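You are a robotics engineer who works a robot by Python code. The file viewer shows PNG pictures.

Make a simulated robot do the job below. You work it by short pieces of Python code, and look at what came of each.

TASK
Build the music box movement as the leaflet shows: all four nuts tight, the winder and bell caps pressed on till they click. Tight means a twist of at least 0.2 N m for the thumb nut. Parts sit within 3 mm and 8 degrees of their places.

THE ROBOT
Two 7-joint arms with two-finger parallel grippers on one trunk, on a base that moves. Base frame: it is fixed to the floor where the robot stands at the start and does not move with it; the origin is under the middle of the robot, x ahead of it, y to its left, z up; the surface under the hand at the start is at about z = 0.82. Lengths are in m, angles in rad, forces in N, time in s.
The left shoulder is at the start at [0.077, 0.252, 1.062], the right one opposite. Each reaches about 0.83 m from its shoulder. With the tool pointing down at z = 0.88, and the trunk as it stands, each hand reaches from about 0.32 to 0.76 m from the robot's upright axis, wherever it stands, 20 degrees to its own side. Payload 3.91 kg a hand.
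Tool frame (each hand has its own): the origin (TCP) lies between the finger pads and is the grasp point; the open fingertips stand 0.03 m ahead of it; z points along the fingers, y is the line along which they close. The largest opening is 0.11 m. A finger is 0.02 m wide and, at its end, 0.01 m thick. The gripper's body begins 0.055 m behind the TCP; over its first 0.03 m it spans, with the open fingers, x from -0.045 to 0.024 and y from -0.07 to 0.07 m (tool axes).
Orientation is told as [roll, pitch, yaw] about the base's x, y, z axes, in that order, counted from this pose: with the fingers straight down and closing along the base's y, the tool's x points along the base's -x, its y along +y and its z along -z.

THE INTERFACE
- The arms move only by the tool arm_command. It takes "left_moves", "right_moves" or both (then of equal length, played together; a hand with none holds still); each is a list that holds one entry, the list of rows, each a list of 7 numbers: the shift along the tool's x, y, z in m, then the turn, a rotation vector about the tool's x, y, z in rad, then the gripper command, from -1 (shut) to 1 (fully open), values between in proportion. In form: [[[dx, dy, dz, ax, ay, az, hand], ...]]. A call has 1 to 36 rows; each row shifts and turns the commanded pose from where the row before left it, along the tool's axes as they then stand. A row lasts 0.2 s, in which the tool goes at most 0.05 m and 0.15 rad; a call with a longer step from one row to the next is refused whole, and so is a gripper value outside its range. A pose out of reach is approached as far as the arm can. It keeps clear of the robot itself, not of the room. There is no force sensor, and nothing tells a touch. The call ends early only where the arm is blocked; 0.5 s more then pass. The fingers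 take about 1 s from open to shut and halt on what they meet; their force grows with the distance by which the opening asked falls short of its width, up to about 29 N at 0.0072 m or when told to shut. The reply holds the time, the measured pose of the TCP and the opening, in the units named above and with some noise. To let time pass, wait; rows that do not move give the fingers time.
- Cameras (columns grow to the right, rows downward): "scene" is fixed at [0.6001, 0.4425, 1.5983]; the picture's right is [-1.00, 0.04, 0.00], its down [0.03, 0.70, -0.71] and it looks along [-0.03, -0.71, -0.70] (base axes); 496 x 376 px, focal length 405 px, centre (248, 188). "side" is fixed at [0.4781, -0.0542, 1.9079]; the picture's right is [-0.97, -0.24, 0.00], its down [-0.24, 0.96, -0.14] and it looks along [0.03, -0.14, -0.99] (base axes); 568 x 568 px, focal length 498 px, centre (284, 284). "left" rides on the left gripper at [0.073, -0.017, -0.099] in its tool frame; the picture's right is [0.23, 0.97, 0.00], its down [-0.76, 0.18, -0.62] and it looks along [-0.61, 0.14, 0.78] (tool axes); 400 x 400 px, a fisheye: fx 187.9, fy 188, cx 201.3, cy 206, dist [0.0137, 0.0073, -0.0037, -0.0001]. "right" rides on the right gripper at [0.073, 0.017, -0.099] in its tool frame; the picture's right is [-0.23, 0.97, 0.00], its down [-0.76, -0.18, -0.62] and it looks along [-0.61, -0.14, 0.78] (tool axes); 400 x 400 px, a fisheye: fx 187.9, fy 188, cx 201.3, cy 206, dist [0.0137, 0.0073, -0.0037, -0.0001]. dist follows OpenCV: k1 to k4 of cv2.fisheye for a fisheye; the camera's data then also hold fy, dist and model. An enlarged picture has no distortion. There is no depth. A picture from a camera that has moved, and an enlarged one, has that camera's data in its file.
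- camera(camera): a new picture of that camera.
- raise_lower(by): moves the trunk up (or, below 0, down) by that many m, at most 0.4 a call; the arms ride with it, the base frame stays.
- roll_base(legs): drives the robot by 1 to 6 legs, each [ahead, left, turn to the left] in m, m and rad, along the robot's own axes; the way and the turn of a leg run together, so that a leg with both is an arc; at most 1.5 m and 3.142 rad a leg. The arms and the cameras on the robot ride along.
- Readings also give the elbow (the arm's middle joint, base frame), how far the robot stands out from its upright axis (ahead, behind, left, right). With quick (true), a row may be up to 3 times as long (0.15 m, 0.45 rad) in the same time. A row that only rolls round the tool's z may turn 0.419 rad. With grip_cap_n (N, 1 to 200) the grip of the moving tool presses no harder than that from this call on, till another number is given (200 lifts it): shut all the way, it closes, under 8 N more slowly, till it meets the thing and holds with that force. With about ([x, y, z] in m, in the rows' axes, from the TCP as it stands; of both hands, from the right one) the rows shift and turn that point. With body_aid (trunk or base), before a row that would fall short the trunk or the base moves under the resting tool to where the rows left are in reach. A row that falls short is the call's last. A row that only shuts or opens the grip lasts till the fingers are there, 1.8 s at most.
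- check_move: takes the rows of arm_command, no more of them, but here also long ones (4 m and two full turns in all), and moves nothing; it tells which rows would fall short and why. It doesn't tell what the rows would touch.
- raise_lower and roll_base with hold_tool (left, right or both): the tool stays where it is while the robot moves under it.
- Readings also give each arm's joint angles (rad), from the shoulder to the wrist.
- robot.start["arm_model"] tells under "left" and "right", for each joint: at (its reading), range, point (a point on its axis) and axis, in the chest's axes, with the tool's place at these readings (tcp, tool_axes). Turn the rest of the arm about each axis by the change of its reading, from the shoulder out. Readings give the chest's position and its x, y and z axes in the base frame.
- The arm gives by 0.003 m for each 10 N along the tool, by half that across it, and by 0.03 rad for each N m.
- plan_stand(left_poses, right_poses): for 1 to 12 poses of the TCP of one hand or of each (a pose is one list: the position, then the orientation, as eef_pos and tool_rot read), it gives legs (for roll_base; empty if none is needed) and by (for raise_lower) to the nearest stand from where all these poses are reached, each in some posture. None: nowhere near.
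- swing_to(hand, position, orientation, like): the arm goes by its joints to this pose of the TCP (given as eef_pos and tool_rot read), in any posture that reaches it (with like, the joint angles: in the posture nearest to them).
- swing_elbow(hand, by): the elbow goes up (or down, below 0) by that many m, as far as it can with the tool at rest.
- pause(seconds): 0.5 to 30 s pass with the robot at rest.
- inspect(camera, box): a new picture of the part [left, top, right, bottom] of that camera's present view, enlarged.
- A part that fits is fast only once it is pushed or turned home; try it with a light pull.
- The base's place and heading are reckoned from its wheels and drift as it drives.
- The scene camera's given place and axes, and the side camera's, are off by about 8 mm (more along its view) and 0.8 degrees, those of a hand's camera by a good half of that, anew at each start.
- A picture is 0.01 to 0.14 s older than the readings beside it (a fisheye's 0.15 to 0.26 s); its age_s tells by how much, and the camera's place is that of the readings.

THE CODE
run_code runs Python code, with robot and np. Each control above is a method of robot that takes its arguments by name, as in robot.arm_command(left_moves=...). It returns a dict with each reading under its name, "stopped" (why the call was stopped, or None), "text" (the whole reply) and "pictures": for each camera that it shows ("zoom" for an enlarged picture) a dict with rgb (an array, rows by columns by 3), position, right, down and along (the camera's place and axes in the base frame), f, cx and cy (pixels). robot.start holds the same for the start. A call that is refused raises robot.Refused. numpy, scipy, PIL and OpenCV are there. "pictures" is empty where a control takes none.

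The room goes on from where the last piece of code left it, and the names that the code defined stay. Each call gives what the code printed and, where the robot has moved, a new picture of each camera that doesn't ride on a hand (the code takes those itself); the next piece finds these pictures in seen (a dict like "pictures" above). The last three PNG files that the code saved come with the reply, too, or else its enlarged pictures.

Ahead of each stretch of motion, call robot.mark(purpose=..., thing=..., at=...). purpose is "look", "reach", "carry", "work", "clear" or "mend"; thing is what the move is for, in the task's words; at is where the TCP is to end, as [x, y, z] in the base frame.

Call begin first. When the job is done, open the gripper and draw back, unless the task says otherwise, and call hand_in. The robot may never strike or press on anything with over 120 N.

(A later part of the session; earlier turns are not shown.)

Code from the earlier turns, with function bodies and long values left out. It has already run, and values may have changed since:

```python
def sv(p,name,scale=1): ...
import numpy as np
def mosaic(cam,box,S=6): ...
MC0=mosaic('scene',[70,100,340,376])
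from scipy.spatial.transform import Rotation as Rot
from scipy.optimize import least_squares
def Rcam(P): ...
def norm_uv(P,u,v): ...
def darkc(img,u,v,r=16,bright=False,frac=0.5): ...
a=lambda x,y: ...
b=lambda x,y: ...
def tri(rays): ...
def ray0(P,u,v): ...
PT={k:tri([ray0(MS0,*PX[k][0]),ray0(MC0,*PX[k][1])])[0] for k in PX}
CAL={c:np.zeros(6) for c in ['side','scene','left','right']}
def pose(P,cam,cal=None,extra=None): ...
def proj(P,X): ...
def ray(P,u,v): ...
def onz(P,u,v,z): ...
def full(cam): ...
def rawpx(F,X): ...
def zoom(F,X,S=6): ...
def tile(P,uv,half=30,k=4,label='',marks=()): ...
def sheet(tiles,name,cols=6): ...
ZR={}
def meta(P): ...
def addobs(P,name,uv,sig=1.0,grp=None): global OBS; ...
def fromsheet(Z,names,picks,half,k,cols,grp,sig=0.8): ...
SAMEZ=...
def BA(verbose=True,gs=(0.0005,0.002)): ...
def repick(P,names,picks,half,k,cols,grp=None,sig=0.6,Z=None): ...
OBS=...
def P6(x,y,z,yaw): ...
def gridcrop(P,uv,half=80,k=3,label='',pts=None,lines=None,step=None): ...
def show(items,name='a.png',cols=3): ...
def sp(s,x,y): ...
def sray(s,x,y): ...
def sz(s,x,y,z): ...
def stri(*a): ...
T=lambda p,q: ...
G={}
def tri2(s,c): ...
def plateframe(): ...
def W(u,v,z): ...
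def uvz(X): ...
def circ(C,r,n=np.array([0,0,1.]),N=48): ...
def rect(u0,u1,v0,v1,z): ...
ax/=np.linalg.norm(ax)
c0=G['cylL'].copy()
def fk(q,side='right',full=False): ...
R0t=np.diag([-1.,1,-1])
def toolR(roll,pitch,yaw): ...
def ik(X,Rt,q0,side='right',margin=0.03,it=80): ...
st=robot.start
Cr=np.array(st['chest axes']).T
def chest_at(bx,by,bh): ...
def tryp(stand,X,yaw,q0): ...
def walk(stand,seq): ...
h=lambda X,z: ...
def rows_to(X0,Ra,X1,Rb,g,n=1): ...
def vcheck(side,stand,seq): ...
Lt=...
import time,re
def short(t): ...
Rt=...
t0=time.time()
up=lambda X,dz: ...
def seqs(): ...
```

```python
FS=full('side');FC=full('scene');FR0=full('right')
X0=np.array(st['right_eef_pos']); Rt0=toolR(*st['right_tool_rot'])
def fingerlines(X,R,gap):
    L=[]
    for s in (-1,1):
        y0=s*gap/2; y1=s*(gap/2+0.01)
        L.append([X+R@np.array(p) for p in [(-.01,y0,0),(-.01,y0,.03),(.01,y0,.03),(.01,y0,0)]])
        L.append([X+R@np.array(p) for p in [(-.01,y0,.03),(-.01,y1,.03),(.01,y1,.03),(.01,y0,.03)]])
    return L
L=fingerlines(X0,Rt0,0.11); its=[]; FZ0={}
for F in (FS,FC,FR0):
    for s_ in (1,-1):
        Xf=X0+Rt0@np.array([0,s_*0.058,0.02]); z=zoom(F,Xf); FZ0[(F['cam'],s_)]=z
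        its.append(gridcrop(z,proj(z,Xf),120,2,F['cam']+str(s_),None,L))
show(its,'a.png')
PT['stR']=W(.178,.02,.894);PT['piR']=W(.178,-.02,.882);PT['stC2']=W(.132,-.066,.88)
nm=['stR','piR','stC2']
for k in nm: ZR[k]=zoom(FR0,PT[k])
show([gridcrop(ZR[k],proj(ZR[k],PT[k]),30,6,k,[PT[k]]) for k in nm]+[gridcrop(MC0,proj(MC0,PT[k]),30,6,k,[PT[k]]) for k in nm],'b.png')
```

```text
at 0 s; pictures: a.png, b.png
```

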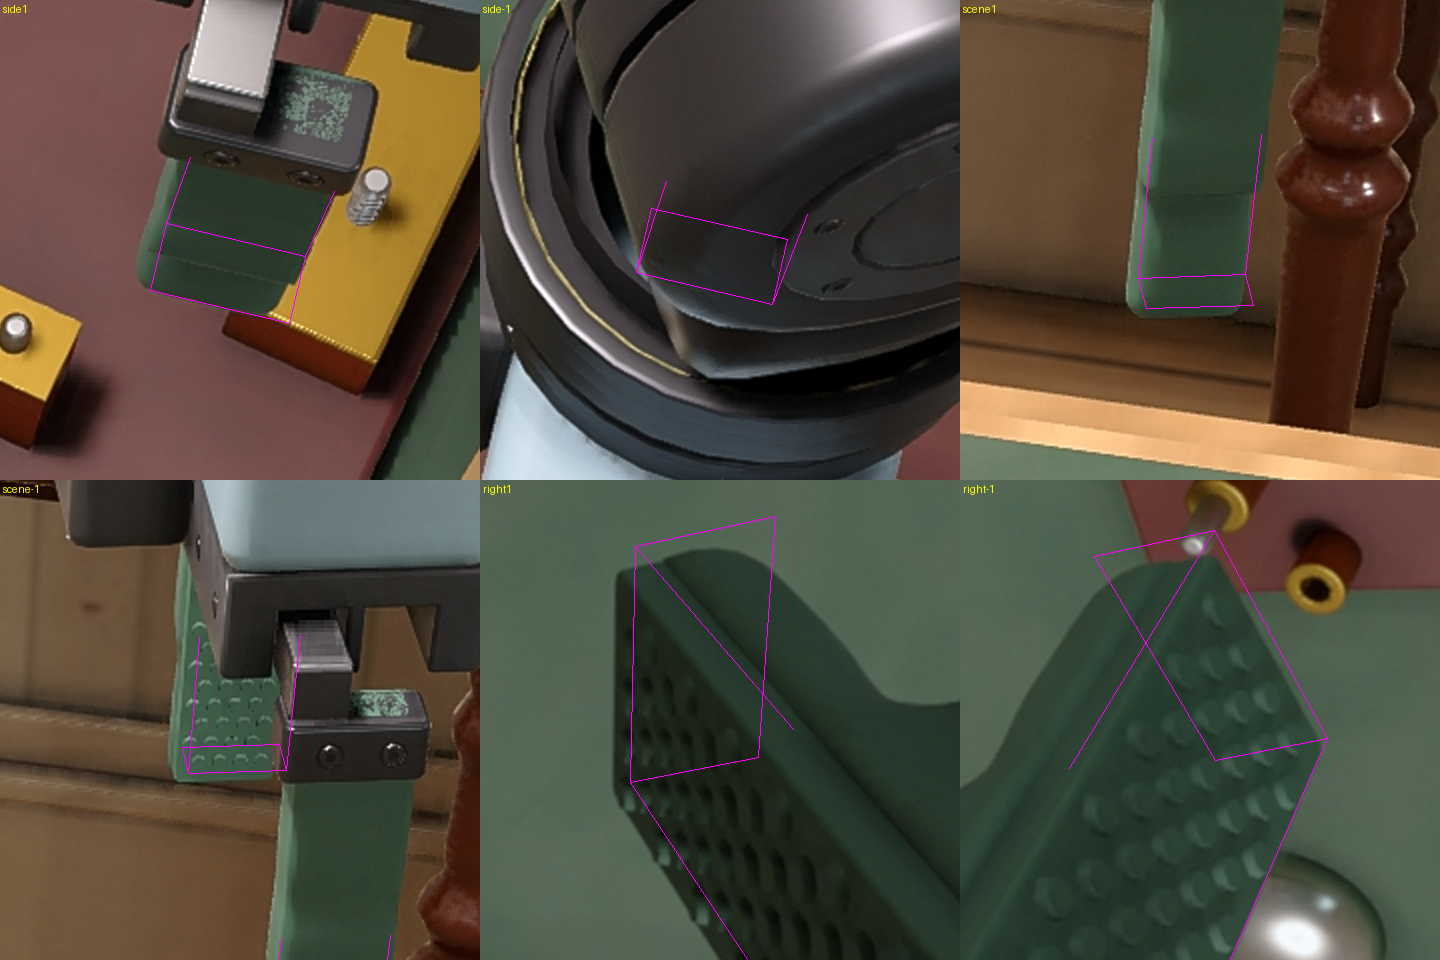

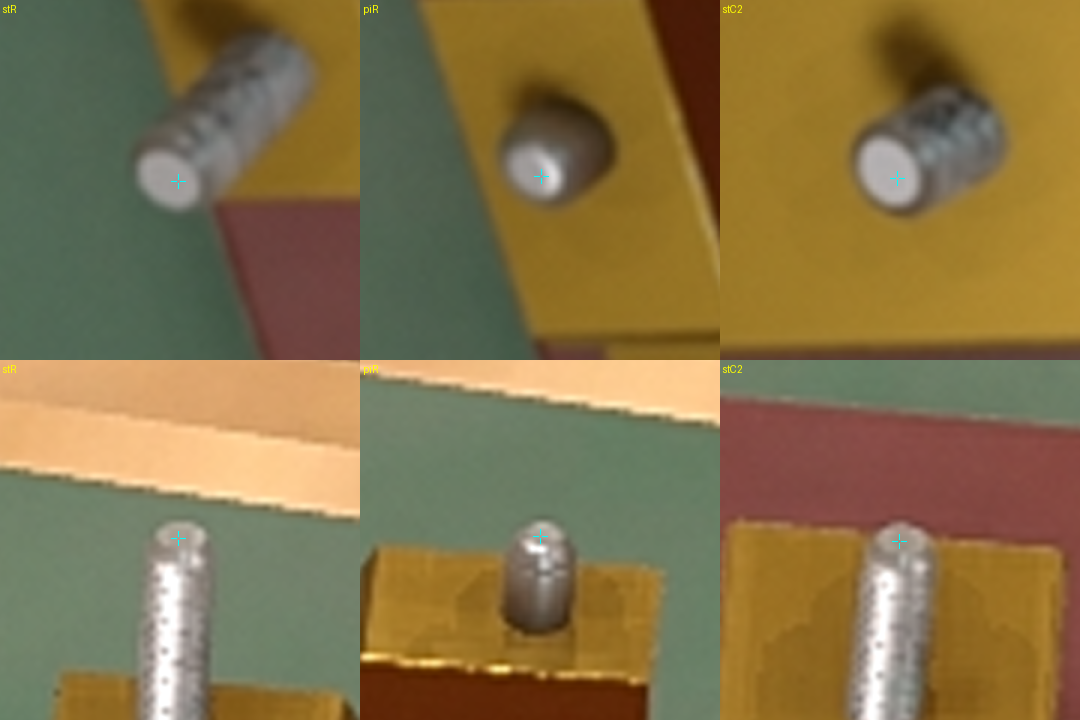

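```python
for k,(p,q) in dict(stR=((170,178),(180,537)),piR=((534,171),(542,535)),stC2=((888,173),(901,540))).items():
    P,u,v=sp('b',*p); addobs(P,k,(u,v),0.7,'R0'); P,u,v=sp('b',*q); addobs(P,k,(u,v),0.7)
SAMEZ+=[['stL','stR'],['piL','piR'],['stC1','stC2']]
s=BA(); O,U,V=plateframe()
for k in ['stR','piR','stC1','stC2']: print(k,uvz(PT[k]))
LOG=[]
def rd(r):
    global LAST
    LAST=r; LOG.append({k:v for k,v in r.items() if k not in('pictures','text')}); return r
th=0.40; Vm=np.array([[np.sin(th),-(1-np.cos(th))],[1-np.cos(th),np.sin(th)]])/th
al=np.linalg.solve(Vm,[0.105,0.115]); print(al)
robot.mark(purpose='reach',thing='pinned cylinder',at=[0.656,-0.061,1.119])
r=rd(robot.roll_base(legs=[[float(al[0]),float(al[1]),th]])); print(r['text'])
```

```text
cost 7.989662554442031 rms 0.28933216553663627
side [ 0.0001  0.0005  0.0058 -0.0033 -0.0049 -0.0007]
scene [-0.0024 -0.0029  0.0001 -0.0043  0.0081  0.0127]
left [ 0.0014 -0.0013 -0.006   0.0016  0.0025  0.002 ]
right [ 0.      0.0009  0.0055 -0.0025  0.0051 -0.0003]
L0 [ 0.     -0.     -0.      0.0002  0.0003  0.0003]
R0 [ 0.      0.      0.     -0.0003  0.0006 -0.    ]
worst [('cbC', 'scene', None, np.float64(0.8)), ('cbC', 'side', None, np.float64(0.7)), ('bp1', 'right', 'R0', np.float64(0.6)), ('mFL', 'side', None, np.float64(0.6)), ('bp1', 'side', None, np.float64(0.5)), ('po3', 'right', 'R0', np.float64(0.5)), ('po1', 'side', None, np.float64(0.5)), ('stL', 'right', 'R0', np.float64(0.5))]
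stR [0.1783 0.0199 0.894 ]
piR [ 0.1781 -0.0202  0.8821]
stC1 [ 0.052  -0.0661  0.8798]
stC2 [ 0.1324 -0.0661  0.8798]
[0.1266 0.0925]
time_s: 1.9
left_eef_pos: [0.4782, 0.3393, 1.1194]
left_tool_rot: [0.0, 0.0, 0.399]
left_finger_gap: 0.11
left_joint angles: [2.435, 0.323, -1.168, 1.688, -1.194, 2.011, -1.632]
left_elbow: [0.3291, 0.5686, 1.171]
right_eef_pos: [0.6586, -0.059, 1.1175]
right_tool_rot: [0.0, -0.001, 0.401]
right_finger_gap: 0.11
right_joint angles: [0.291, 2.241, 0.578, 1.756, 2.246, -1.644, 0.499]
right_elbow: [0.4512, -0.2842, 1.2694]
trunk travel left (down, up): [-0.325, 0.189]
robot x, y, heading: [0.108, 0.1207, 0.404]
stands out: [0.49, 0.311, 0.402, 0.582]
chest position: [0.1627, 0.1406, 1.0738]
chest axes: [[0.7791, 0.3284, -0.534], [-0.3887, 0.9214, -0.0005], [0.4919, 0.208, 0.8455]]
at 2 s; pictures: scene, side
```

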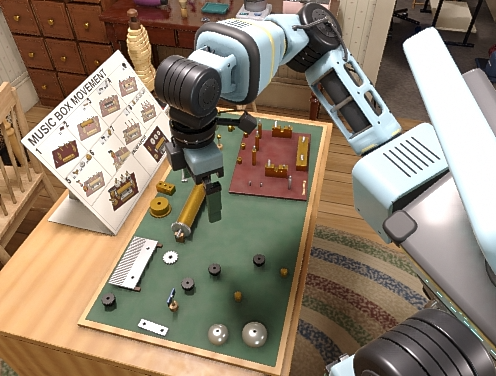

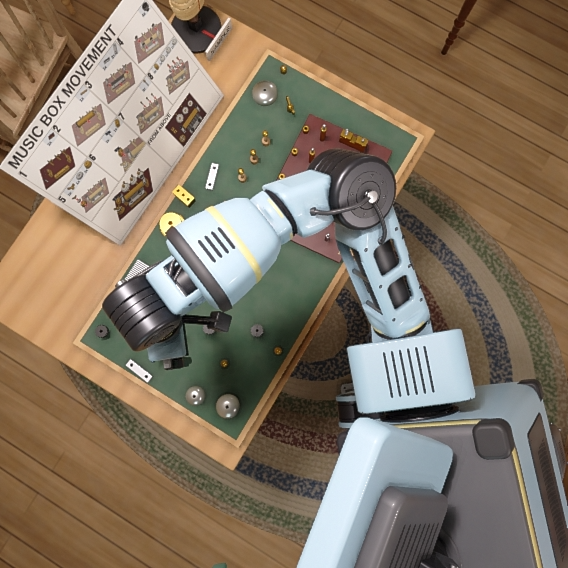

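```python
F=full('right'); print(meta(F))
def tcp_from_cam(F,side='right'):
    s=1 if side=='right' else -1
    Rc0=Rcam(robot_start_cam[side]); return None
# nominal camera-in-tool from the start picture
Rct={'right':toolR(*st['right_tool_rot']).T@Rcam(FR0)}
print(Rct['right'].T)
Rtool=Rcam(F)@Rct['right'].T; print('tcp by cam',F['position']-Rtool@np.array([.073,.017,-.099]),Rot.from_matrix(Rtool@R0t.T).as_euler('xyz'))
Fl=full('left'); print(Fl['position'], np.array(LAST['left_eef_pos'])+toolR(*LAST['left_tool_rot'])@np.array([.073,-.017,-.099]))
nm=['mNL','n2','n3','n4','bellS','bellM','ratchet','sB2','sB1','bp1','bp2','arbor','piL','sA1','sA2','so1','stL','cb1','cb2','bk3','barrel','n1','stC1','po1']
Z1={k:zoom(F,PT[k]) for k in nm}
show([gridcrop(Z1[k],proj(Z1[k],PT[k]),60,2,k+' %d'%Z1[k]['f'],[PT[k]]) for k in nm],'a.png',6)
```

```text
{'position': array([ 0.5863, -0.0728,  1.2178]), 'right': array([-0.1675,  0.9859,  0.0016]), 'down': array([0.771 , 0.13  , 0.6235]), 'along': array([ 0.6145,  0.1057, -0.7819]), 'f': 187.9, 'cx': 201.3, 'cy': 206.0, 'fy': 188.0, 'dist': array([ 0.0137,  0.0073, -0.0037, -0.0001]), 'model': 'fisheye', 'age_s': 0.213, 'cam': 'right'}
[[-0.227   0.9739 -0.0007]
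 [-0.7624 -0.1782 -0.6222]
 [-0.606  -0.1407  0.7829]]
tcp by cam [ 0.6603 -0.0601  1.1189] [ 0.0005 -0.0018  0.3973]
[0.4169 0.2929 1.2176] [0.4175 0.2953 1.2184]
at 2 s; pictures: a.png
```

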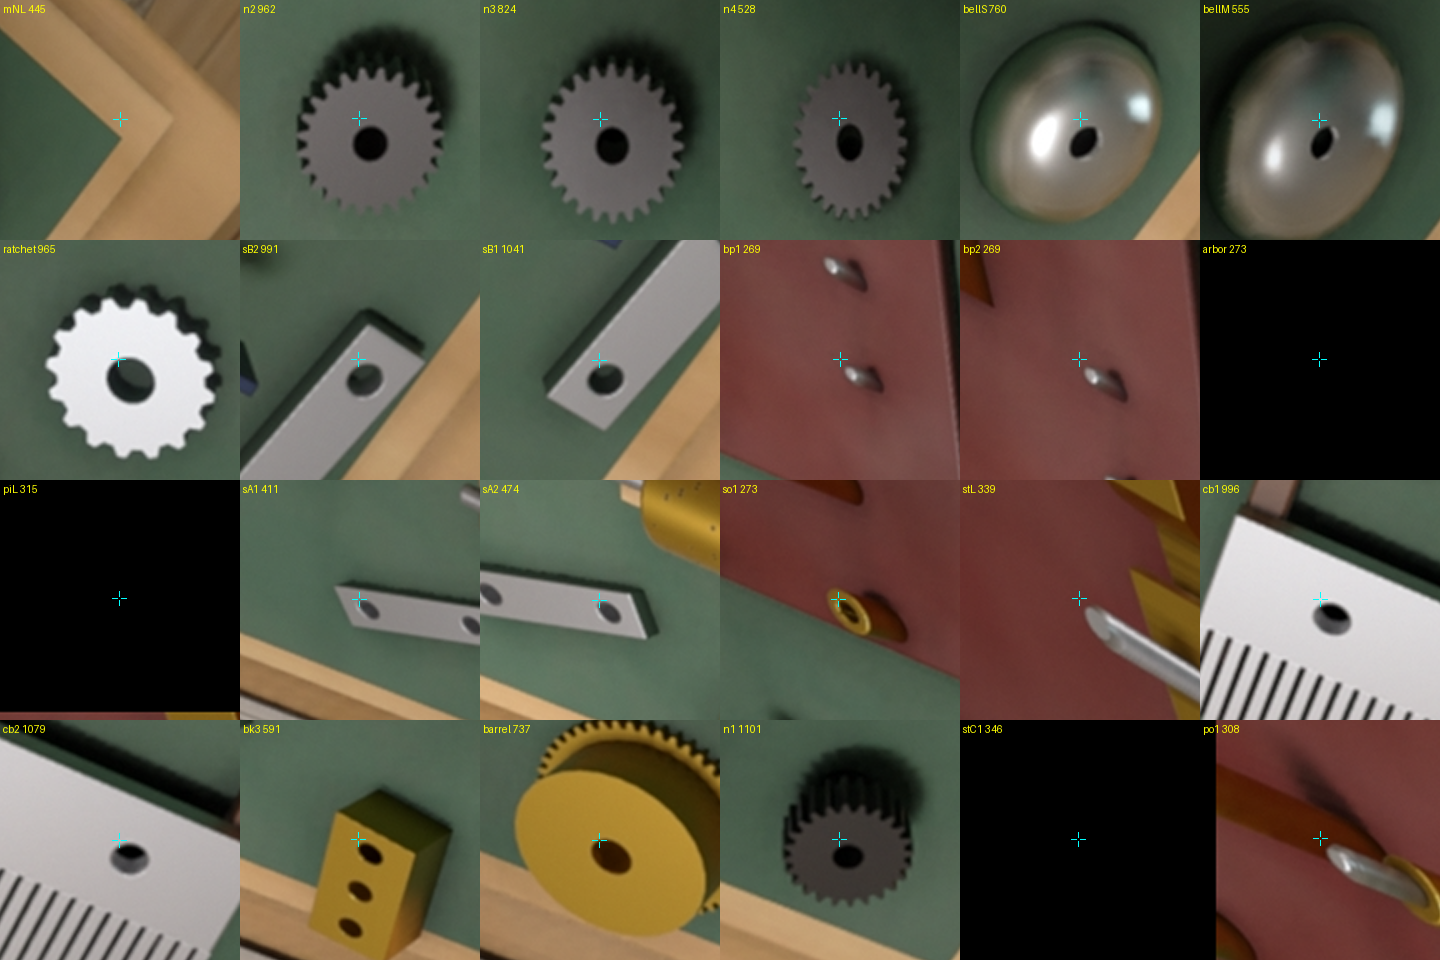

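```python
def pose(P,cam=None,cal=None,extra=None):
    if 'o' in P: return P['o'],P['R']
    c=CAL[P['cam']]; R=Rcam(P); return np.array(P['position'])+R@c[:3], R@Rot.from_rotvec(c[3:]).as_matrix()
def pnp(obs,o0,R0,so=0.02,sr=0.05,verbose=True):
    # obs: list of (P,u,v,X)
    n=np.array([norm_uv(P,u,v) for P,u,v,X in obs]); f=np.array([P['f'] for P,*_ in obs]); X=np.array([o[3] for o in obs])
    def e(x):
        R=R0@Rot.from_rotvec(x[3:]).as_matrix(); q=(X-(o0+x[:3]))@R; return (q[:,:2]/q[:,2:]-n)*f[:,None]
    dist=np.linalg.norm(X-o0,axis=1); sig=np.hypot(0.5,0.00012/dist*f)
    s=least_squares(lambda x:np.r_[(e(x)/sig[:,None]).ravel(),x[:3]/so,x[3:]/sr],np.zeros(6),x_scale=1e-3,loss='soft_l1',f_scale=2)
    if verbose: print('pnp shift',s.x,'res px',np.round(np.linalg.norm(e(s.x),axis=1),1))
    return o0+s.x[:3],R0@Rot.from_rotvec(s.x[3:]).as_matrix()
def picks(s,d): return [(*sp(s,*xy),PT[k]) for k,xy in d.items()]
ob=picks('a',dict(mNL=(122,138),n2=(370,144),n3=(612,145),n4=(850,142),bellS=(1085,142),ratchet=(131,380),sB2=(364,380),sB1=(605,379),sA1=(368,609),sA2=(608,612),so1=(849,612),cb1=(1332,619),cb2=(129,858),bk3=(371,853),barrel=(611,857),n1=(848,856)))
o1,R1=pnp(ob,*pose(F))
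ob0=[(o['P'],*o['uv'],PT[o['name']]) for o in OBS if o['grp']=='R0']
o0_,R0_=pnp(ob0,*pose(FR0))
print(o0_,o1)
HP=[dict(stand=0,q=np.array(st['right_joint angles']),ob=ob0,o=o0_,R=R0_),dict(stand=1,q=np.array(LAST['right_joint angles']),ob=ob,o=o1,R=R1)]
D=R1@R0_.T; print('base turn',Rot.from_matrix(D).as_rotvec(),'base shift',o1-D@o0_)
# fingertips in hand camera
its=[]
for s_ in (1,-1):
    z=FZ0[('right',s_)]; Xf=X0+Rt0@np.array([0,s_*0.055,0.02]); its.append(gridcrop(z,proj(z,Xf),120,3,str(s_)))
    Xf=np.array(LAST['right_eef_pos'])+toolR(*LAST['right_tool_rot'])@np.array([0,s_*0.055,0.02]); z=zoom(F,Xf); its.append(gridcrop(z,proj(z,Xf),120,3,str(s_)))
show(its,'b.png',2)
```

```text
pnp shift [-0.0046 -0.0036 -0.0008 -0.0024  0.0022 -0.0004] res px [0.4 0.4 0.3 0.5 0.5 0.2 0.4 0.6 0.3 0.5 0.4 0.6 0.5 0.6 0.5 0.1]
pnp shift [ 0.     -0.     -0.     -0.0004  0.0007 -0.    ] res px [0.  0.4 0.1 0.2 0.2 0.1 0.4 0.4 0.4 0.4 0.4 0.2 0.5 0.3 0.2 0.2 0.2 0.3 0.3 0.  0.1 0. ]
[ 0.3717 -0.3613  1.2137] [ 0.5858 -0.0757  1.2132]
base turn [ 0.0013 -0.0018  0.3985] base shift [ 0.1049  0.115  -0.0009]
at 2 s; pictures: b.png
```

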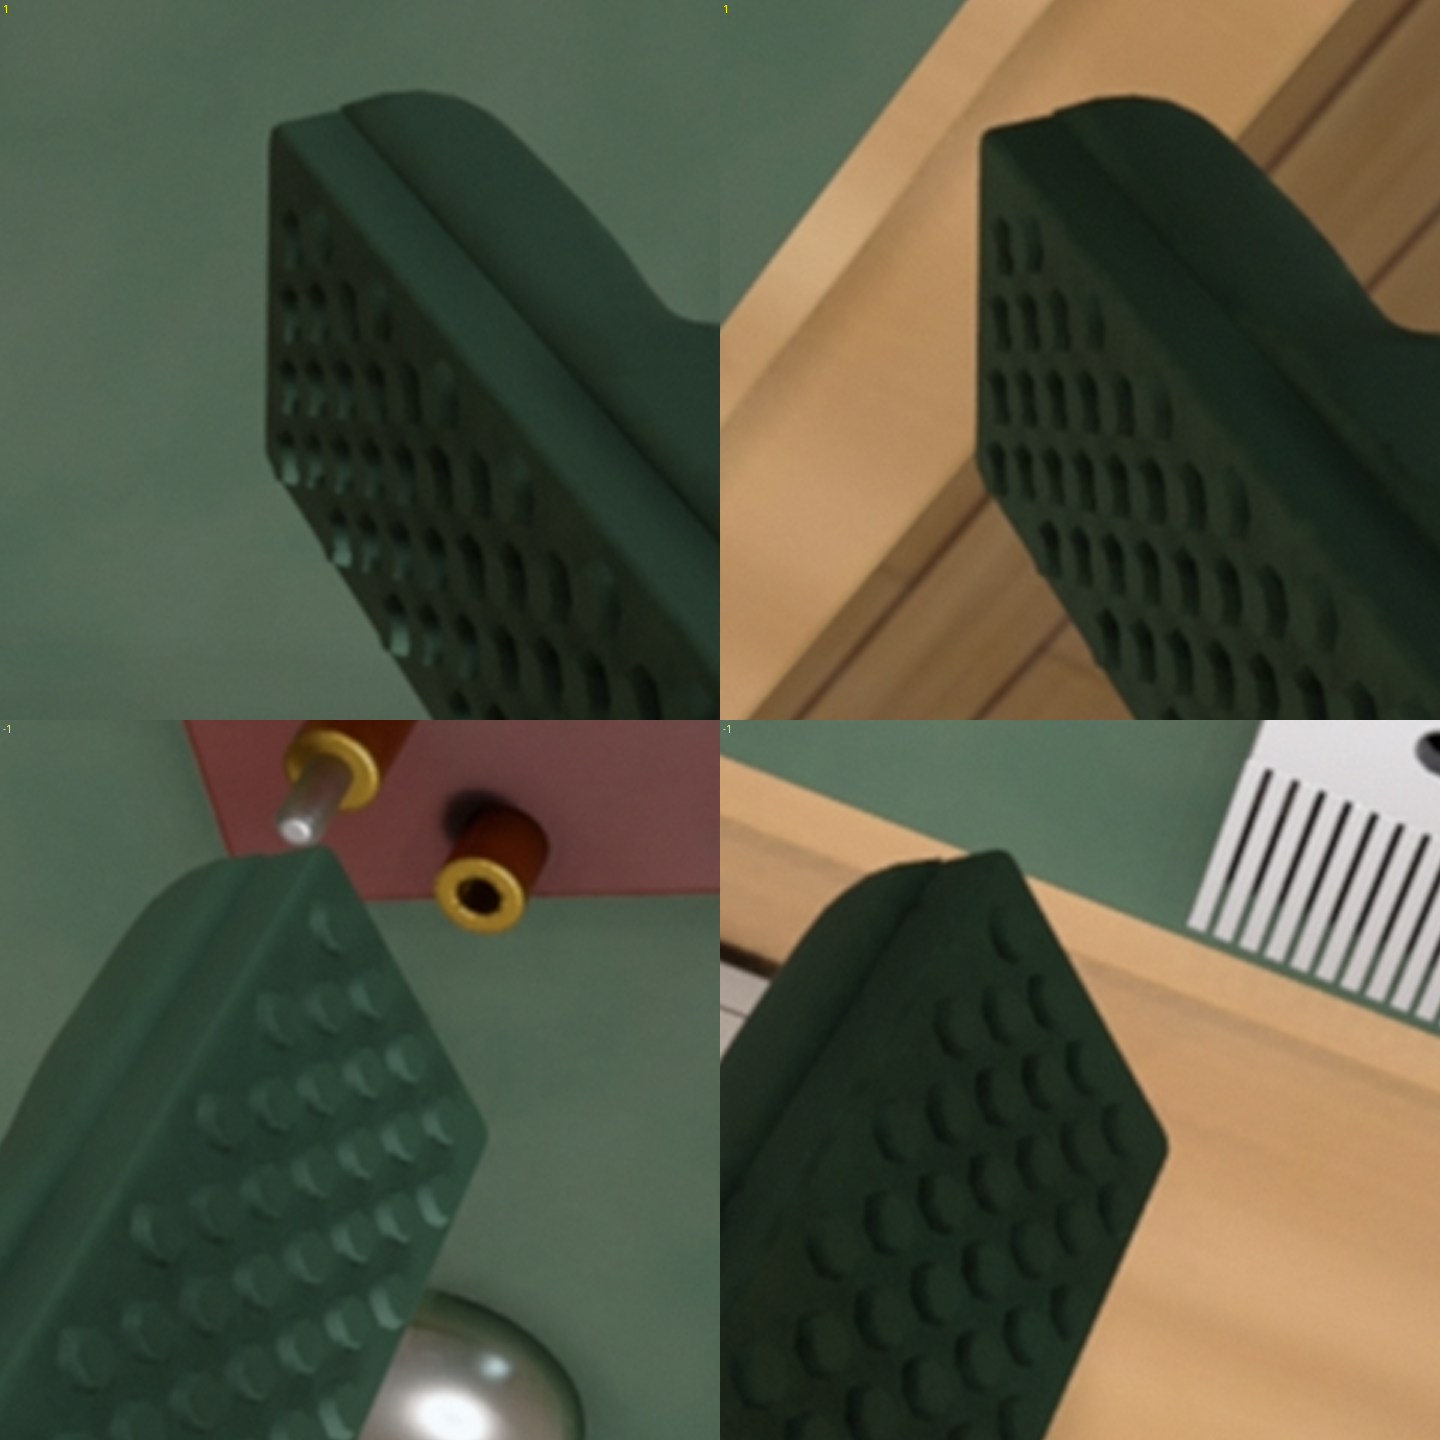

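```python
FOB=[(*sp('b',271,127),(1,1,0.11)),(*sp('b',265,465),(-1,1,0.11)),(*sp('b',324,840),(1,-1,0.11)),(*sp('b',491,1137),(-1,-1,0.11))]
FOB=[(meta(P),u,v,c) for P,u,v,c in FOB]
def orth(R):
    U_,_,Vt=np.linalg.svd(R); return U_@Vt
Rct0=orth(Rct['right']); tct0=np.array([.073,.017,-.099])
Cr0=orth(Cr)
CH0={0:(np.array([0.0607,0.0,1.073]),Cr0),1:(np.array([0.105,0.115,0])+Rot.from_euler('z',0.3985).as_matrix()@np.array([0.0607,0,1.073]),Rot.from_euler('z',0.3985).as_matrix()@Cr0)}
HM=dict(ct=np.zeros(6),fing=np.array([0.0095,0.0,0.03]),ch={0:np.zeros(6),1:np.zeros(6)},dq=np.zeros(7))
STAND=1
def toolW(q,stand=None,M=None):
    M=M or HM; stand=STAND if stand is None else stand
    x,R=fk(np.array(q)+M['dq']); c=M['ch'][stand]; Rc=Rot.from_rotvec(c[3:]).as_matrix()@CH0[stand][1]
    return CH0[stand][0]+c[:3]+Rc@x,Rc@orth(R)
def camT(M=None):
    M=M or HM; return tct0+M['ct'][:3],Rct0@Rot.from_rotvec(M['ct'][3:]).as_matrix()
def cam_from_tool(X,R,M=None):
    t,Rc=camT(M); return X+R@t,R@Rc
def tool_from_cam(o,Rw):
    t,Rc=camT(); R=Rw@Rc.T; return o-R@t,R
def fit_hand(verbose=True,sp_=0.0004,sr_=0.001):
    sts=sorted(HM['ch']); n=len(HP)
    def un(x):
        M=dict(ct=x[:6],fing=x[6:9],dq=x[9:16],ch={s:x[16+6*i:22+6*i] for i,s in enumerate(sts)}); return M,x[16+6*len(sts):].reshape(-1,6)
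    pre=[]
    for hp in HP:
        ob=hp['ob']; X=np.array([o[3] for o in ob]); f=np.array([o[0]['f'] for o in ob]); d=np.linalg.norm(X-hp['o'],axis=1)
        pre.append((np.array([norm_uv(*o[:3]) for o in ob]),f/np.hypot(0.5,0.00012/d*f),X))
    def res(x):
        M,E=un(x); r=[M['ct']/np.array([.004]*3+[.007]*3),(M['fing']-[0.0095,0,0.03])/[.001,.0006,.0005],M['dq']/0.002]
        for s in sts: r.append(M['ch'][s]/np.array([.005,.005,.005,.004,.004,.006]))
        r.append((E/np.array([sp_]*3+[sr_]*3)).ravel())
        for hp,(nn,w,X),e in zip(HP,pre,E):
            Xt,Rt_=toolW(hp['q'],hp['stand'],M); o,R=cam_from_tool(Xt+e[:3],Rot.from_rotvec(e[3:]).as_matrix()@Rt_,M)
            q=(X-o)@R; r.append(((q[:,:2]/q[:,2:]-nn)*w[:,None]).ravel())
        t,Rc=camT(M)
        for P,u,v,(sx,sy,gap) in FOB:
            q=(np.array([sx*M['fing'][0],sy*(gap/2+M['fing'][1]),M['fing'][2]])-t)@Rc; r.append((q[:2]/q[2]-norm_uv(P,u,v))*P['f']/1.5)
        return np.concatenate(r)
    x0=np.r_[HM['ct'],HM['fing'],HM['dq'],np.concatenate([HM['ch'][s] for s in sts]),np.zeros(6*n)]
    s=least_squares(res,x0,x_scale=1e-3,loss='soft_l1',f_scale=2); M,E=un(s.x); HM.update(M)
    if verbose:
        print('cost',round(s.cost,1),'ct',HM['ct'],'fing',HM['fing'],'dq',HM['dq']); print('ch',HM['ch']); print('E mm/mrad\n',np.round(E*1000,1)[-8:])
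        print('finger res',np.round(res(s.x)[-2*len(FOB):]*1.5,1))
fit_hand()
def eul(R): return Rot.from_matrix(R@R0t.T).as_euler('xyz')
def now(): return toolW(LAST['right_joint angles'])
X,R=now(); print(X,eul(R))
CMD=dict(X=X.copy(),R=toolR(0,0,eul(R)[2]),gap=0.11)
def gcmd(gap): return float(np.clip(gap/0.055-1,-1,1))
def mkrows(wps,blend=0.03):
    # wps: list of dict(X,R or yaw,gap,v,w)
    Xs=[CMD['X']];Rs=[CMD['R']];gs=[CMD['gap']];Ts=[]
    for w in wps:
        X=np.array(w.get('X',Xs[-1]),float); R=w['R'] if 'R' in w else (toolR(0,0,w['yaw']) if 'yaw' in w else Rs[-1]); g=w.get('gap',gs[-1])
        d=np.linalg.norm(X-Xs[-1]); a_=np.linalg.norm(Rot.from_matrix(R@Rs[-1].T).as_rotvec())
        Ts.append(max(d/w.get('v',0.04),a_/w.get('w',0.13),w.get('t',0),1e-6)); Xs.append(X);Rs.append(R);gs.append(g)
    Tc=np.r_[0,np.cumsum(Ts)]; N=int(np.ceil(Tc[-1]-1e-6)); N=max(N,1)
    def lin(t):
        i=min(np.searchsorted(Tc,t,side='right')-1,len(Ts)-1); f=(t-Tc[i])/Ts[i]
        return Xs[i]+(Xs[i+1]-Xs[i])*f,Rot.from_rotvec(Rot.from_matrix(Rs[i+1]@Rs[i].T).as_rotvec()*f).as_matrix()@Rs[i],gs[i]+(gs[i+1]-gs[i])*f
    def at(t):
        X,R,g=lin(t)
        for i in range(1,len(Ts)):
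            bl=wps[i-1].get('b',blend); d0=np.linalg.norm(Xs[i]-Xs[i-1]); d1=np.linalg.norm(Xs[i+1]-Xs[i])
            if bl<=0 or d0<1e-5 or d1<1e-5: continue
            ta=Tc[i]-Ts[i-1]*min(0.5,bl/d0); tb=Tc[i]+Ts[i]*min(0.5,bl/d1)
            if ta<t<tb:
                s=0.5*(t-ta)/(Tc[i]-ta) if t<Tc[i] else 0.5+0.5*(t-Tc[i])/(tb-Tc[i])
                X=(1-s)**2*lin(ta)[0]+2*s*(1-s)*Xs[i]+s*s*lin(tb)[0]
        return X,R,g
    rows=[];X,R=Xs[0],Rs[0];poses=[]
    for k in range(1,N+1):
        Xn,Rn,g=at(Tc[-1]*k/N) if k<N else (Xs[-1],Rs[-1],gs[-1])
        rows.append([*map(float,R.T@(Xn-X)),*map(float,Rot.from_matrix(R.T@Rn).as_rotvec()),gcmd(g)]); X,R=Xn,Rn; poses.append((Xn,Rn,g))
    return rows,poses
def status():
    X,R=now(); print('t %.1f'%LAST['time_s'],'fk',X,eul(R),'| cmd-fk mm',np.round((CMD['X']-X)*1000,1),'mrad',np.round(Rot.from_matrix(CMD['R']@R.T).as_rotvec()*1000,1),'| gap',LAST['right_finger_gap'],'| q',np.array(LAST['right_joint angles']),'trunk',LAST['trunk travel left (down, up)'])
def go(wps,purpose=None,thing=None,check=True,quiet=False,**kw):
    rows,poses=mkrows(wps); assert len(rows)<=36,len(rows)
    if check:
        t=robot.check_move(right_moves=[rows])['text']
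        if 'every row is in reach' not in t: raise RuntimeError(t)
    if purpose: robot.mark(purpose=purpose,thing=thing,at=[round(float(a),4) for a in poses[-1][0]])
    r=rd(robot.arm_command(right_moves=[rows],**kw)); CMD.update(X=poses[-1][0].copy(),R=poses[-1][1].copy(),gap=poses[-1][2])
    if r['stopped']: print('STOPPED',r['stopped'])
    if not quiet: status()
    if r['stopped']: raise RuntimeError(r['text'])
    return r
def hand():
    F=full('right'); F['q']=np.array(LAST['right_joint angles']); F['o'],F['R']=cam_from_tool(*now()); return F
_zoom=zoom
def zoom(F,X,S=6):
    z=_zoom(F,X,S)
    if 'o' in F: z['o'],z['R']=F['o'],F['R']
    return z
cylC=(G['cylL']+G['cylR'])/2; cylyaw=np.arctan2(-ax[1],-ax[0]); print(cylC,cylyaw)
r=go([dict(X=h(cylC,1.02)+[-0.005,0.03,0],yaw=cylyaw,gap=0.066),dict(X=h(cylC,0.95))],'reach','pinned cylinder')
print(r['text'],r['pictures'].keys())
F=hand(); sv(F,'a.png',2)
```

```text
cost 9.5 ct [-0.0039 -0.0001  0.0034 -0.0047  0.0044 -0.0003] fing [0.0098 0.0002 0.03  ] dq [ 0.0002 -0.0002  0.0002 -0.0001 -0.0001  0.0003 -0.0002]
ch {0: array([ 0.001 , -0.0011, -0.0003,  0.0001,  0.0004, -0.0001]), 1: array([-0.0004, -0.0023, -0.001 ,  0.0014, -0.0008, -0.0001])}
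E mm/mrad
 [[ 0.  -0.  -0.  -0.   0.  -0. ]
 [-0.  -0.  -0.   0.1 -0.1  0. ]]
finger res [-0.2 -0.1  0.2  0.1  0.5 -0.1 -0.4  0.1]
[ 0.6561 -0.064   1.1178] [ 0.0024 -0.0023  0.3994]
[ 0.7062 -0.2519  0.8559] 1.268986483008948
t 4.3 fk [ 0.7078 -0.2524  0.9499] [-0.0039 -0.0033  1.2672] | cmd-fk mm [-1.6  0.5  0.1] mrad [-2.   4.7  1.8] | gap 0.066 | q [ 0.363  1.62   0.387  1.693  1.641 -1.747 -0.726] trunk [-0.325, 0.189]
time_s: 4.3
left_eef_pos: [0.4779, 0.3392, 1.1197]
left_tool_rot: [0.0, 0.0, 0.399]
left_finger_gap: 0.11
left_joint angles: [2.435, 0.323, -1.168, 1.688, -1.194, 2.011, -1.632]
left_elbow: [0.3291, 0.5686, 1.171]
right_eef_pos: [0.7108, -0.2478, 0.9512]
right_tool_rot: [-0.001, -0.003, 1.268]
right_finger_gap: 0.066
right_joint angles: [0.363, 1.62, 0.387, 1.693, 1.641, -1.747, -0.726]
right_elbow: [0.4364, -0.3799, 1.0811]
right joints allow a turn about the tool's z of: [3.665, -2.269]
trunk travel left (down, up): [-0.325, 0.189]
robot x, y, heading: [0.1082, 0.121, 0.404]
stands out: [0.479, 0.311, 0.402, 0.647]
chest position: [0.1626, 0.1404, 1.0739]
chest axes: [[0.7792, 0.3288, -0.5336], [-0.3889, 0.9213, -0.0002], [0.4915, 0.2077, 0.8457]] dict_keys([])
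at 4 s; pictures: scene, side, a.png
```

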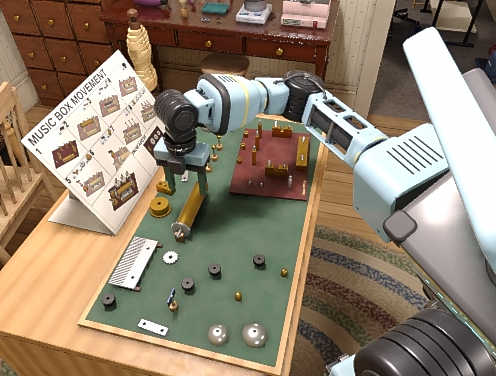

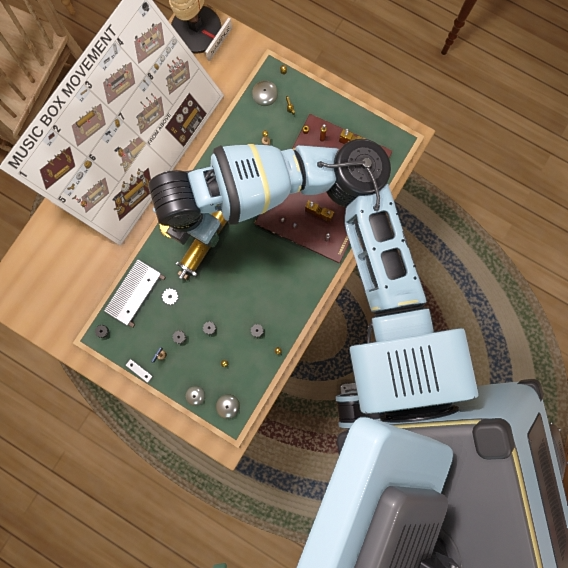

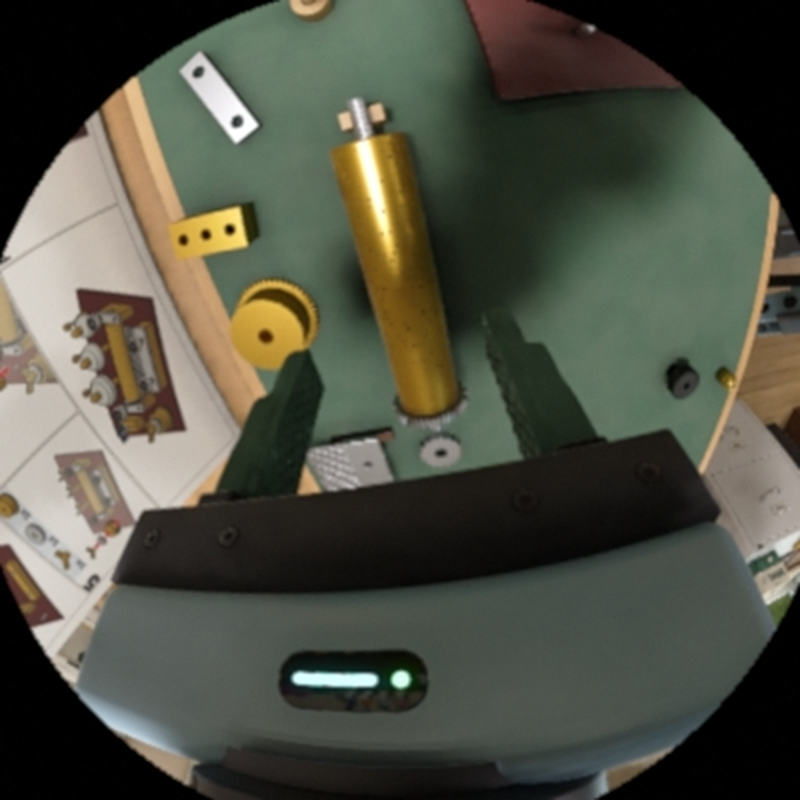

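```python
def toolpt(p,X=None,R=None):
    if X is None: X,R=now()
    return X+R@np.array(p)
def fcorn(sx,sy,gap): return np.array([sx*HM['fing'][0],sy*(gap/2+HM['fing'][1]),HM['fing'][2]])
nm=['sA1','sA2','bk1','bk2','bk3','barrel','ratchet','cb1','n4','bp1','plFL','cylR']
PT['plFL']=G['plFL'];PT['cylR']=G['cylR']
its=[]
for k in nm:
    z=zoom(F,PT[k]); its.append(gridcrop(z,proj(z,PT[k]),48,2.5,k+' %d'%z['f'],[PT[k]]))
for c in [(1,1),(-1,1),(1,-1),(-1,-1)]:
    Xf=toolpt(fcorn(*c,0.066)); z=zoom(F,Xf); its.append(gridcrop(z,proj(z,Xf),48,2.5,str(c),[Xf]))
FC=full('scene'); L=fingerlines(*now(),0.066)
for s_ in (1,-1):
    Xf=toolpt([0,s_*0.035,0.025]); z=zoom(FC,Xf); its.append(gridcrop(z,proj(z,Xf),48,2.5,'scene',None,L))
show(its,'a.png',6)
```

```text
at 4 s; pictures: a.png
```

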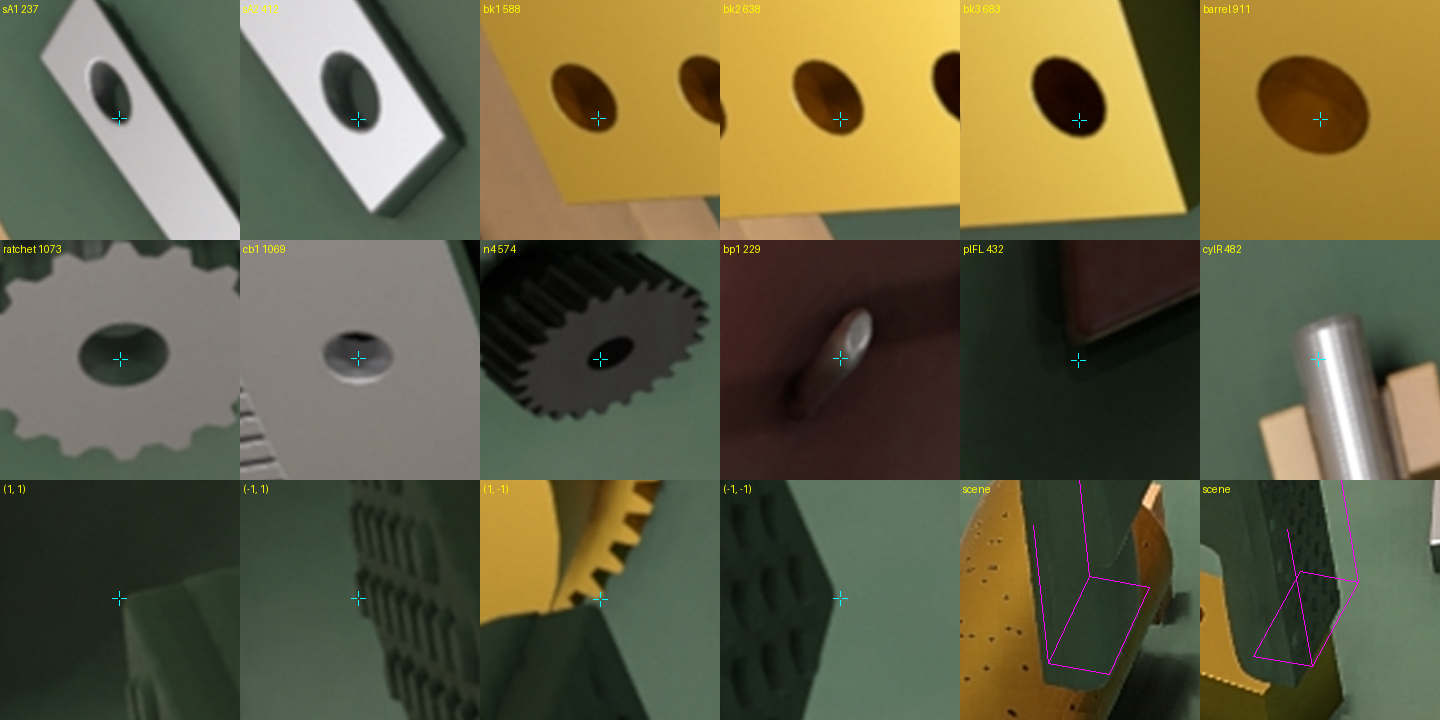

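```python
def addview(F,ob,fit=True):
    ob=[(meta(P),u,v,X.copy()) for P,u,v,X in ob]
    o,R=pnp(ob,F['o'],F['R']); HP.append(dict(stand=STAND,q=F['q'],ob=ob,o=o,R=R,eef=np.array(LAST['right_eef_pos']),rot=np.array(LAST['right_tool_rot'])))
    if fit: fit_hand()
    X,Rt_=tool_from_cam(o,R); Xf,Rf=toolW(F['q']); print('tool by pnp',X,eul(Rt_),' fk',Xf,eul(Rf))
    return o,R
ob=picks('a',dict(sA1=(110,93),sA2=(350,92),bk1=(584,98),bk2=(828,98),bk3=(1069,97),barrel=(1313,105),ratchet=(123,355),cb1=(358,357),n4=(610,353),bp1=(858,331)))
addview(F,ob)
status()
F=hand()
L=[circ(c0+ax*0.198,0.004,ax),circ(c0+ax*0.177,0.018,ax),circ(c0+ax*0.026,0.024,ax)]+fingerlines(*now(),0.066)
its=[]
for Xf in (c0+ax*0.19,):
    z=zoom(F,Xf,3); its.append(gridcrop(z,proj(z,Xf),120,2,'',None,L))
for s_ in (1,-1):
    Xf=toolpt([0,s_*0.035,0.025]); z=zoom(FC,Xf); its.append(gridcrop(z,proj(z,Xf),48,5,'scene',None,L))
show(its,'a.png',3)
```

```text
pnp shift [ 0.0026  0.0009 -0.0017 -0.0007  0.0059  0.0009] res px [0.1 0.2 0.1 0.3 0.1 0.5 0.3 0.5 0.2 0.2]
cost 16.7 ct [-0.0035  0.0002  0.0029 -0.0062  0.0027  0.0002] fing [0.0098 0.0005 0.03  ] dq [ 0.0009 -0.0012 -0.0026 -0.      0.0003 -0.0015  0.0006]
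ch {0: array([ 0.0005, -0.0019, -0.0004,  0.0013, -0.0014,  0.0039]), 1: array([ 0.    , -0.0036, -0.0006,  0.0041, -0.0007,  0.0048])}
E mm/mrad
 [[ 0.  -0.  -0.   0.1 -0.1  0.1]
 [-0.4 -0.1  0.4 -0.5 -0.1 -0.7]
 [ 0.4  0.1 -0.4  0.1  0.4  0.4]]
finger res [-0.2 -0.3  0.3 -0.1  0.7  0.3 -0.   0.3]
tool by pnp [ 0.71   -0.2508  0.9476] [ 0.0022 -0.0039  1.2717]  fk [ 0.7094 -0.2509  0.948 ] [ 0.0007 -0.0041  1.2712]
t 4.3 fk [ 0.7094 -0.2509  0.948 ] [ 0.0007 -0.0041  1.2712] | cmd-fk mm [-3.2 -1.   2. ] mrad [-4.2  0.5 -2.2] | gap 0.066 | q [ 0.363  1.62   0.387  1.693  1.641 -1.747 -0.726] trunk [-0.325, 0.189]
at 4 s; pictures: a.png
```

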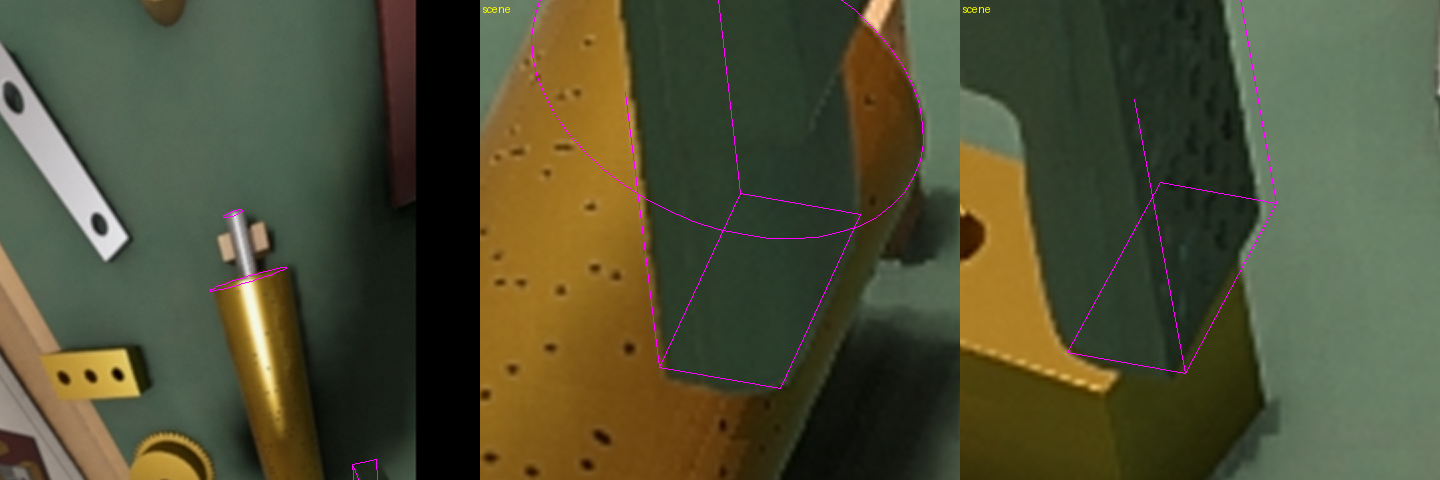

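```python
def rebase(o=None,R=None):
    if o is None: o,R=HP[-1]['o'],HP[-1]['R']
    X,Rt_=tool_from_cam(o,R); CMD['X']=X.copy(); CMD['R']=Rt_.copy()
    Xf,Rf=now(); LOC['dX']=X-Xf; LOC['dR']=Rt_@Rf.T
LOC=dict(dX=np.zeros(3),dR=np.eye(3))
def est():
    X,R=now(); return X+LOC['dX'],LOC['dR']@R
def hand():
    F=full('right'); F['q']=np.array(LAST['right_joint angles']); F['o'],F['R']=cam_from_tool(*est()); return F
def status():
    X,R=est(); print('t %.1f'%LAST['time_s'],'est',X,eul(R),'| cmd-est mm',np.round((CMD['X']-X)*1000,1),'mrad',np.round(Rot.from_matrix(CMD['R']@R.T).as_rotvec()*1000,1),'| gap',LAST['right_finger_gap'],'| q',np.array(LAST['right_joint angles']),'eef',LAST['right_eef_pos'],'trunk',LAST['trunk travel left (down, up)'][0])
def grip(gap,purpose=None,thing=None,**kw):
    if purpose: robot.mark(purpose=purpose,thing=thing,at=[round(float(a),4) for a in CMD['X']])
    r=rd(robot.arm_command(right_moves=[[[0,0,0,0,0,0,gcmd(gap)]]],**kw)); CMD['gap']=gap; status(); return r
rebase()
go([dict(X=h(cylC,0.905),yaw=cylyaw,gap=0.06),dict(X=h(cylC,0.874),v=0.02)],'reach','pinned cylinder')
grip(0.0)
F=hand()
its=[]
for Xf in (c0+ax*0.19,):
    z=zoom(F,Xf,3); its.append(gridcrop(z,proj(z,Xf),120,2,'',None,L))
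nm=['bk1','bk2','bk3','barrel','sA2']
for k in nm:
    z=zoom(F,PT[k]); its.append(gridcrop(z,proj(z,PT[k]),80,3,k+' %d'%z['f'],[PT[k]]))
show(its,'a.png',3); sv(F,'b.png',2)
```

```text
t 5.4 est [ 0.7048 -0.2508  0.8736] [0.0018 0.0021 1.2714] | cmd-est mm [ 1.4 -1.1  0.4] mrad [ 1.5 -2.4 -2.5] | gap 0.0599 | q [ 0.323  1.501  0.316  1.744  1.511 -1.658 -0.717] eef [0.7052, -0.2492, 0.877] trunk -0.325
t 6.1 est [ 0.7057 -0.2509  0.8745] [-0.0003  0.0007  1.2705] | cmd-est mm [ 0.5 -1.  -0.5] mrad [ 0.8  0.1 -1.5] | gap 0.0347 | q [ 0.325  1.504  0.314  1.742  1.513 -1.655 -0.717] eef [0.7057, -0.249, 0.8775] trunk -0.325
at 6 s; pictures: scene, side, a.png, b.png
```

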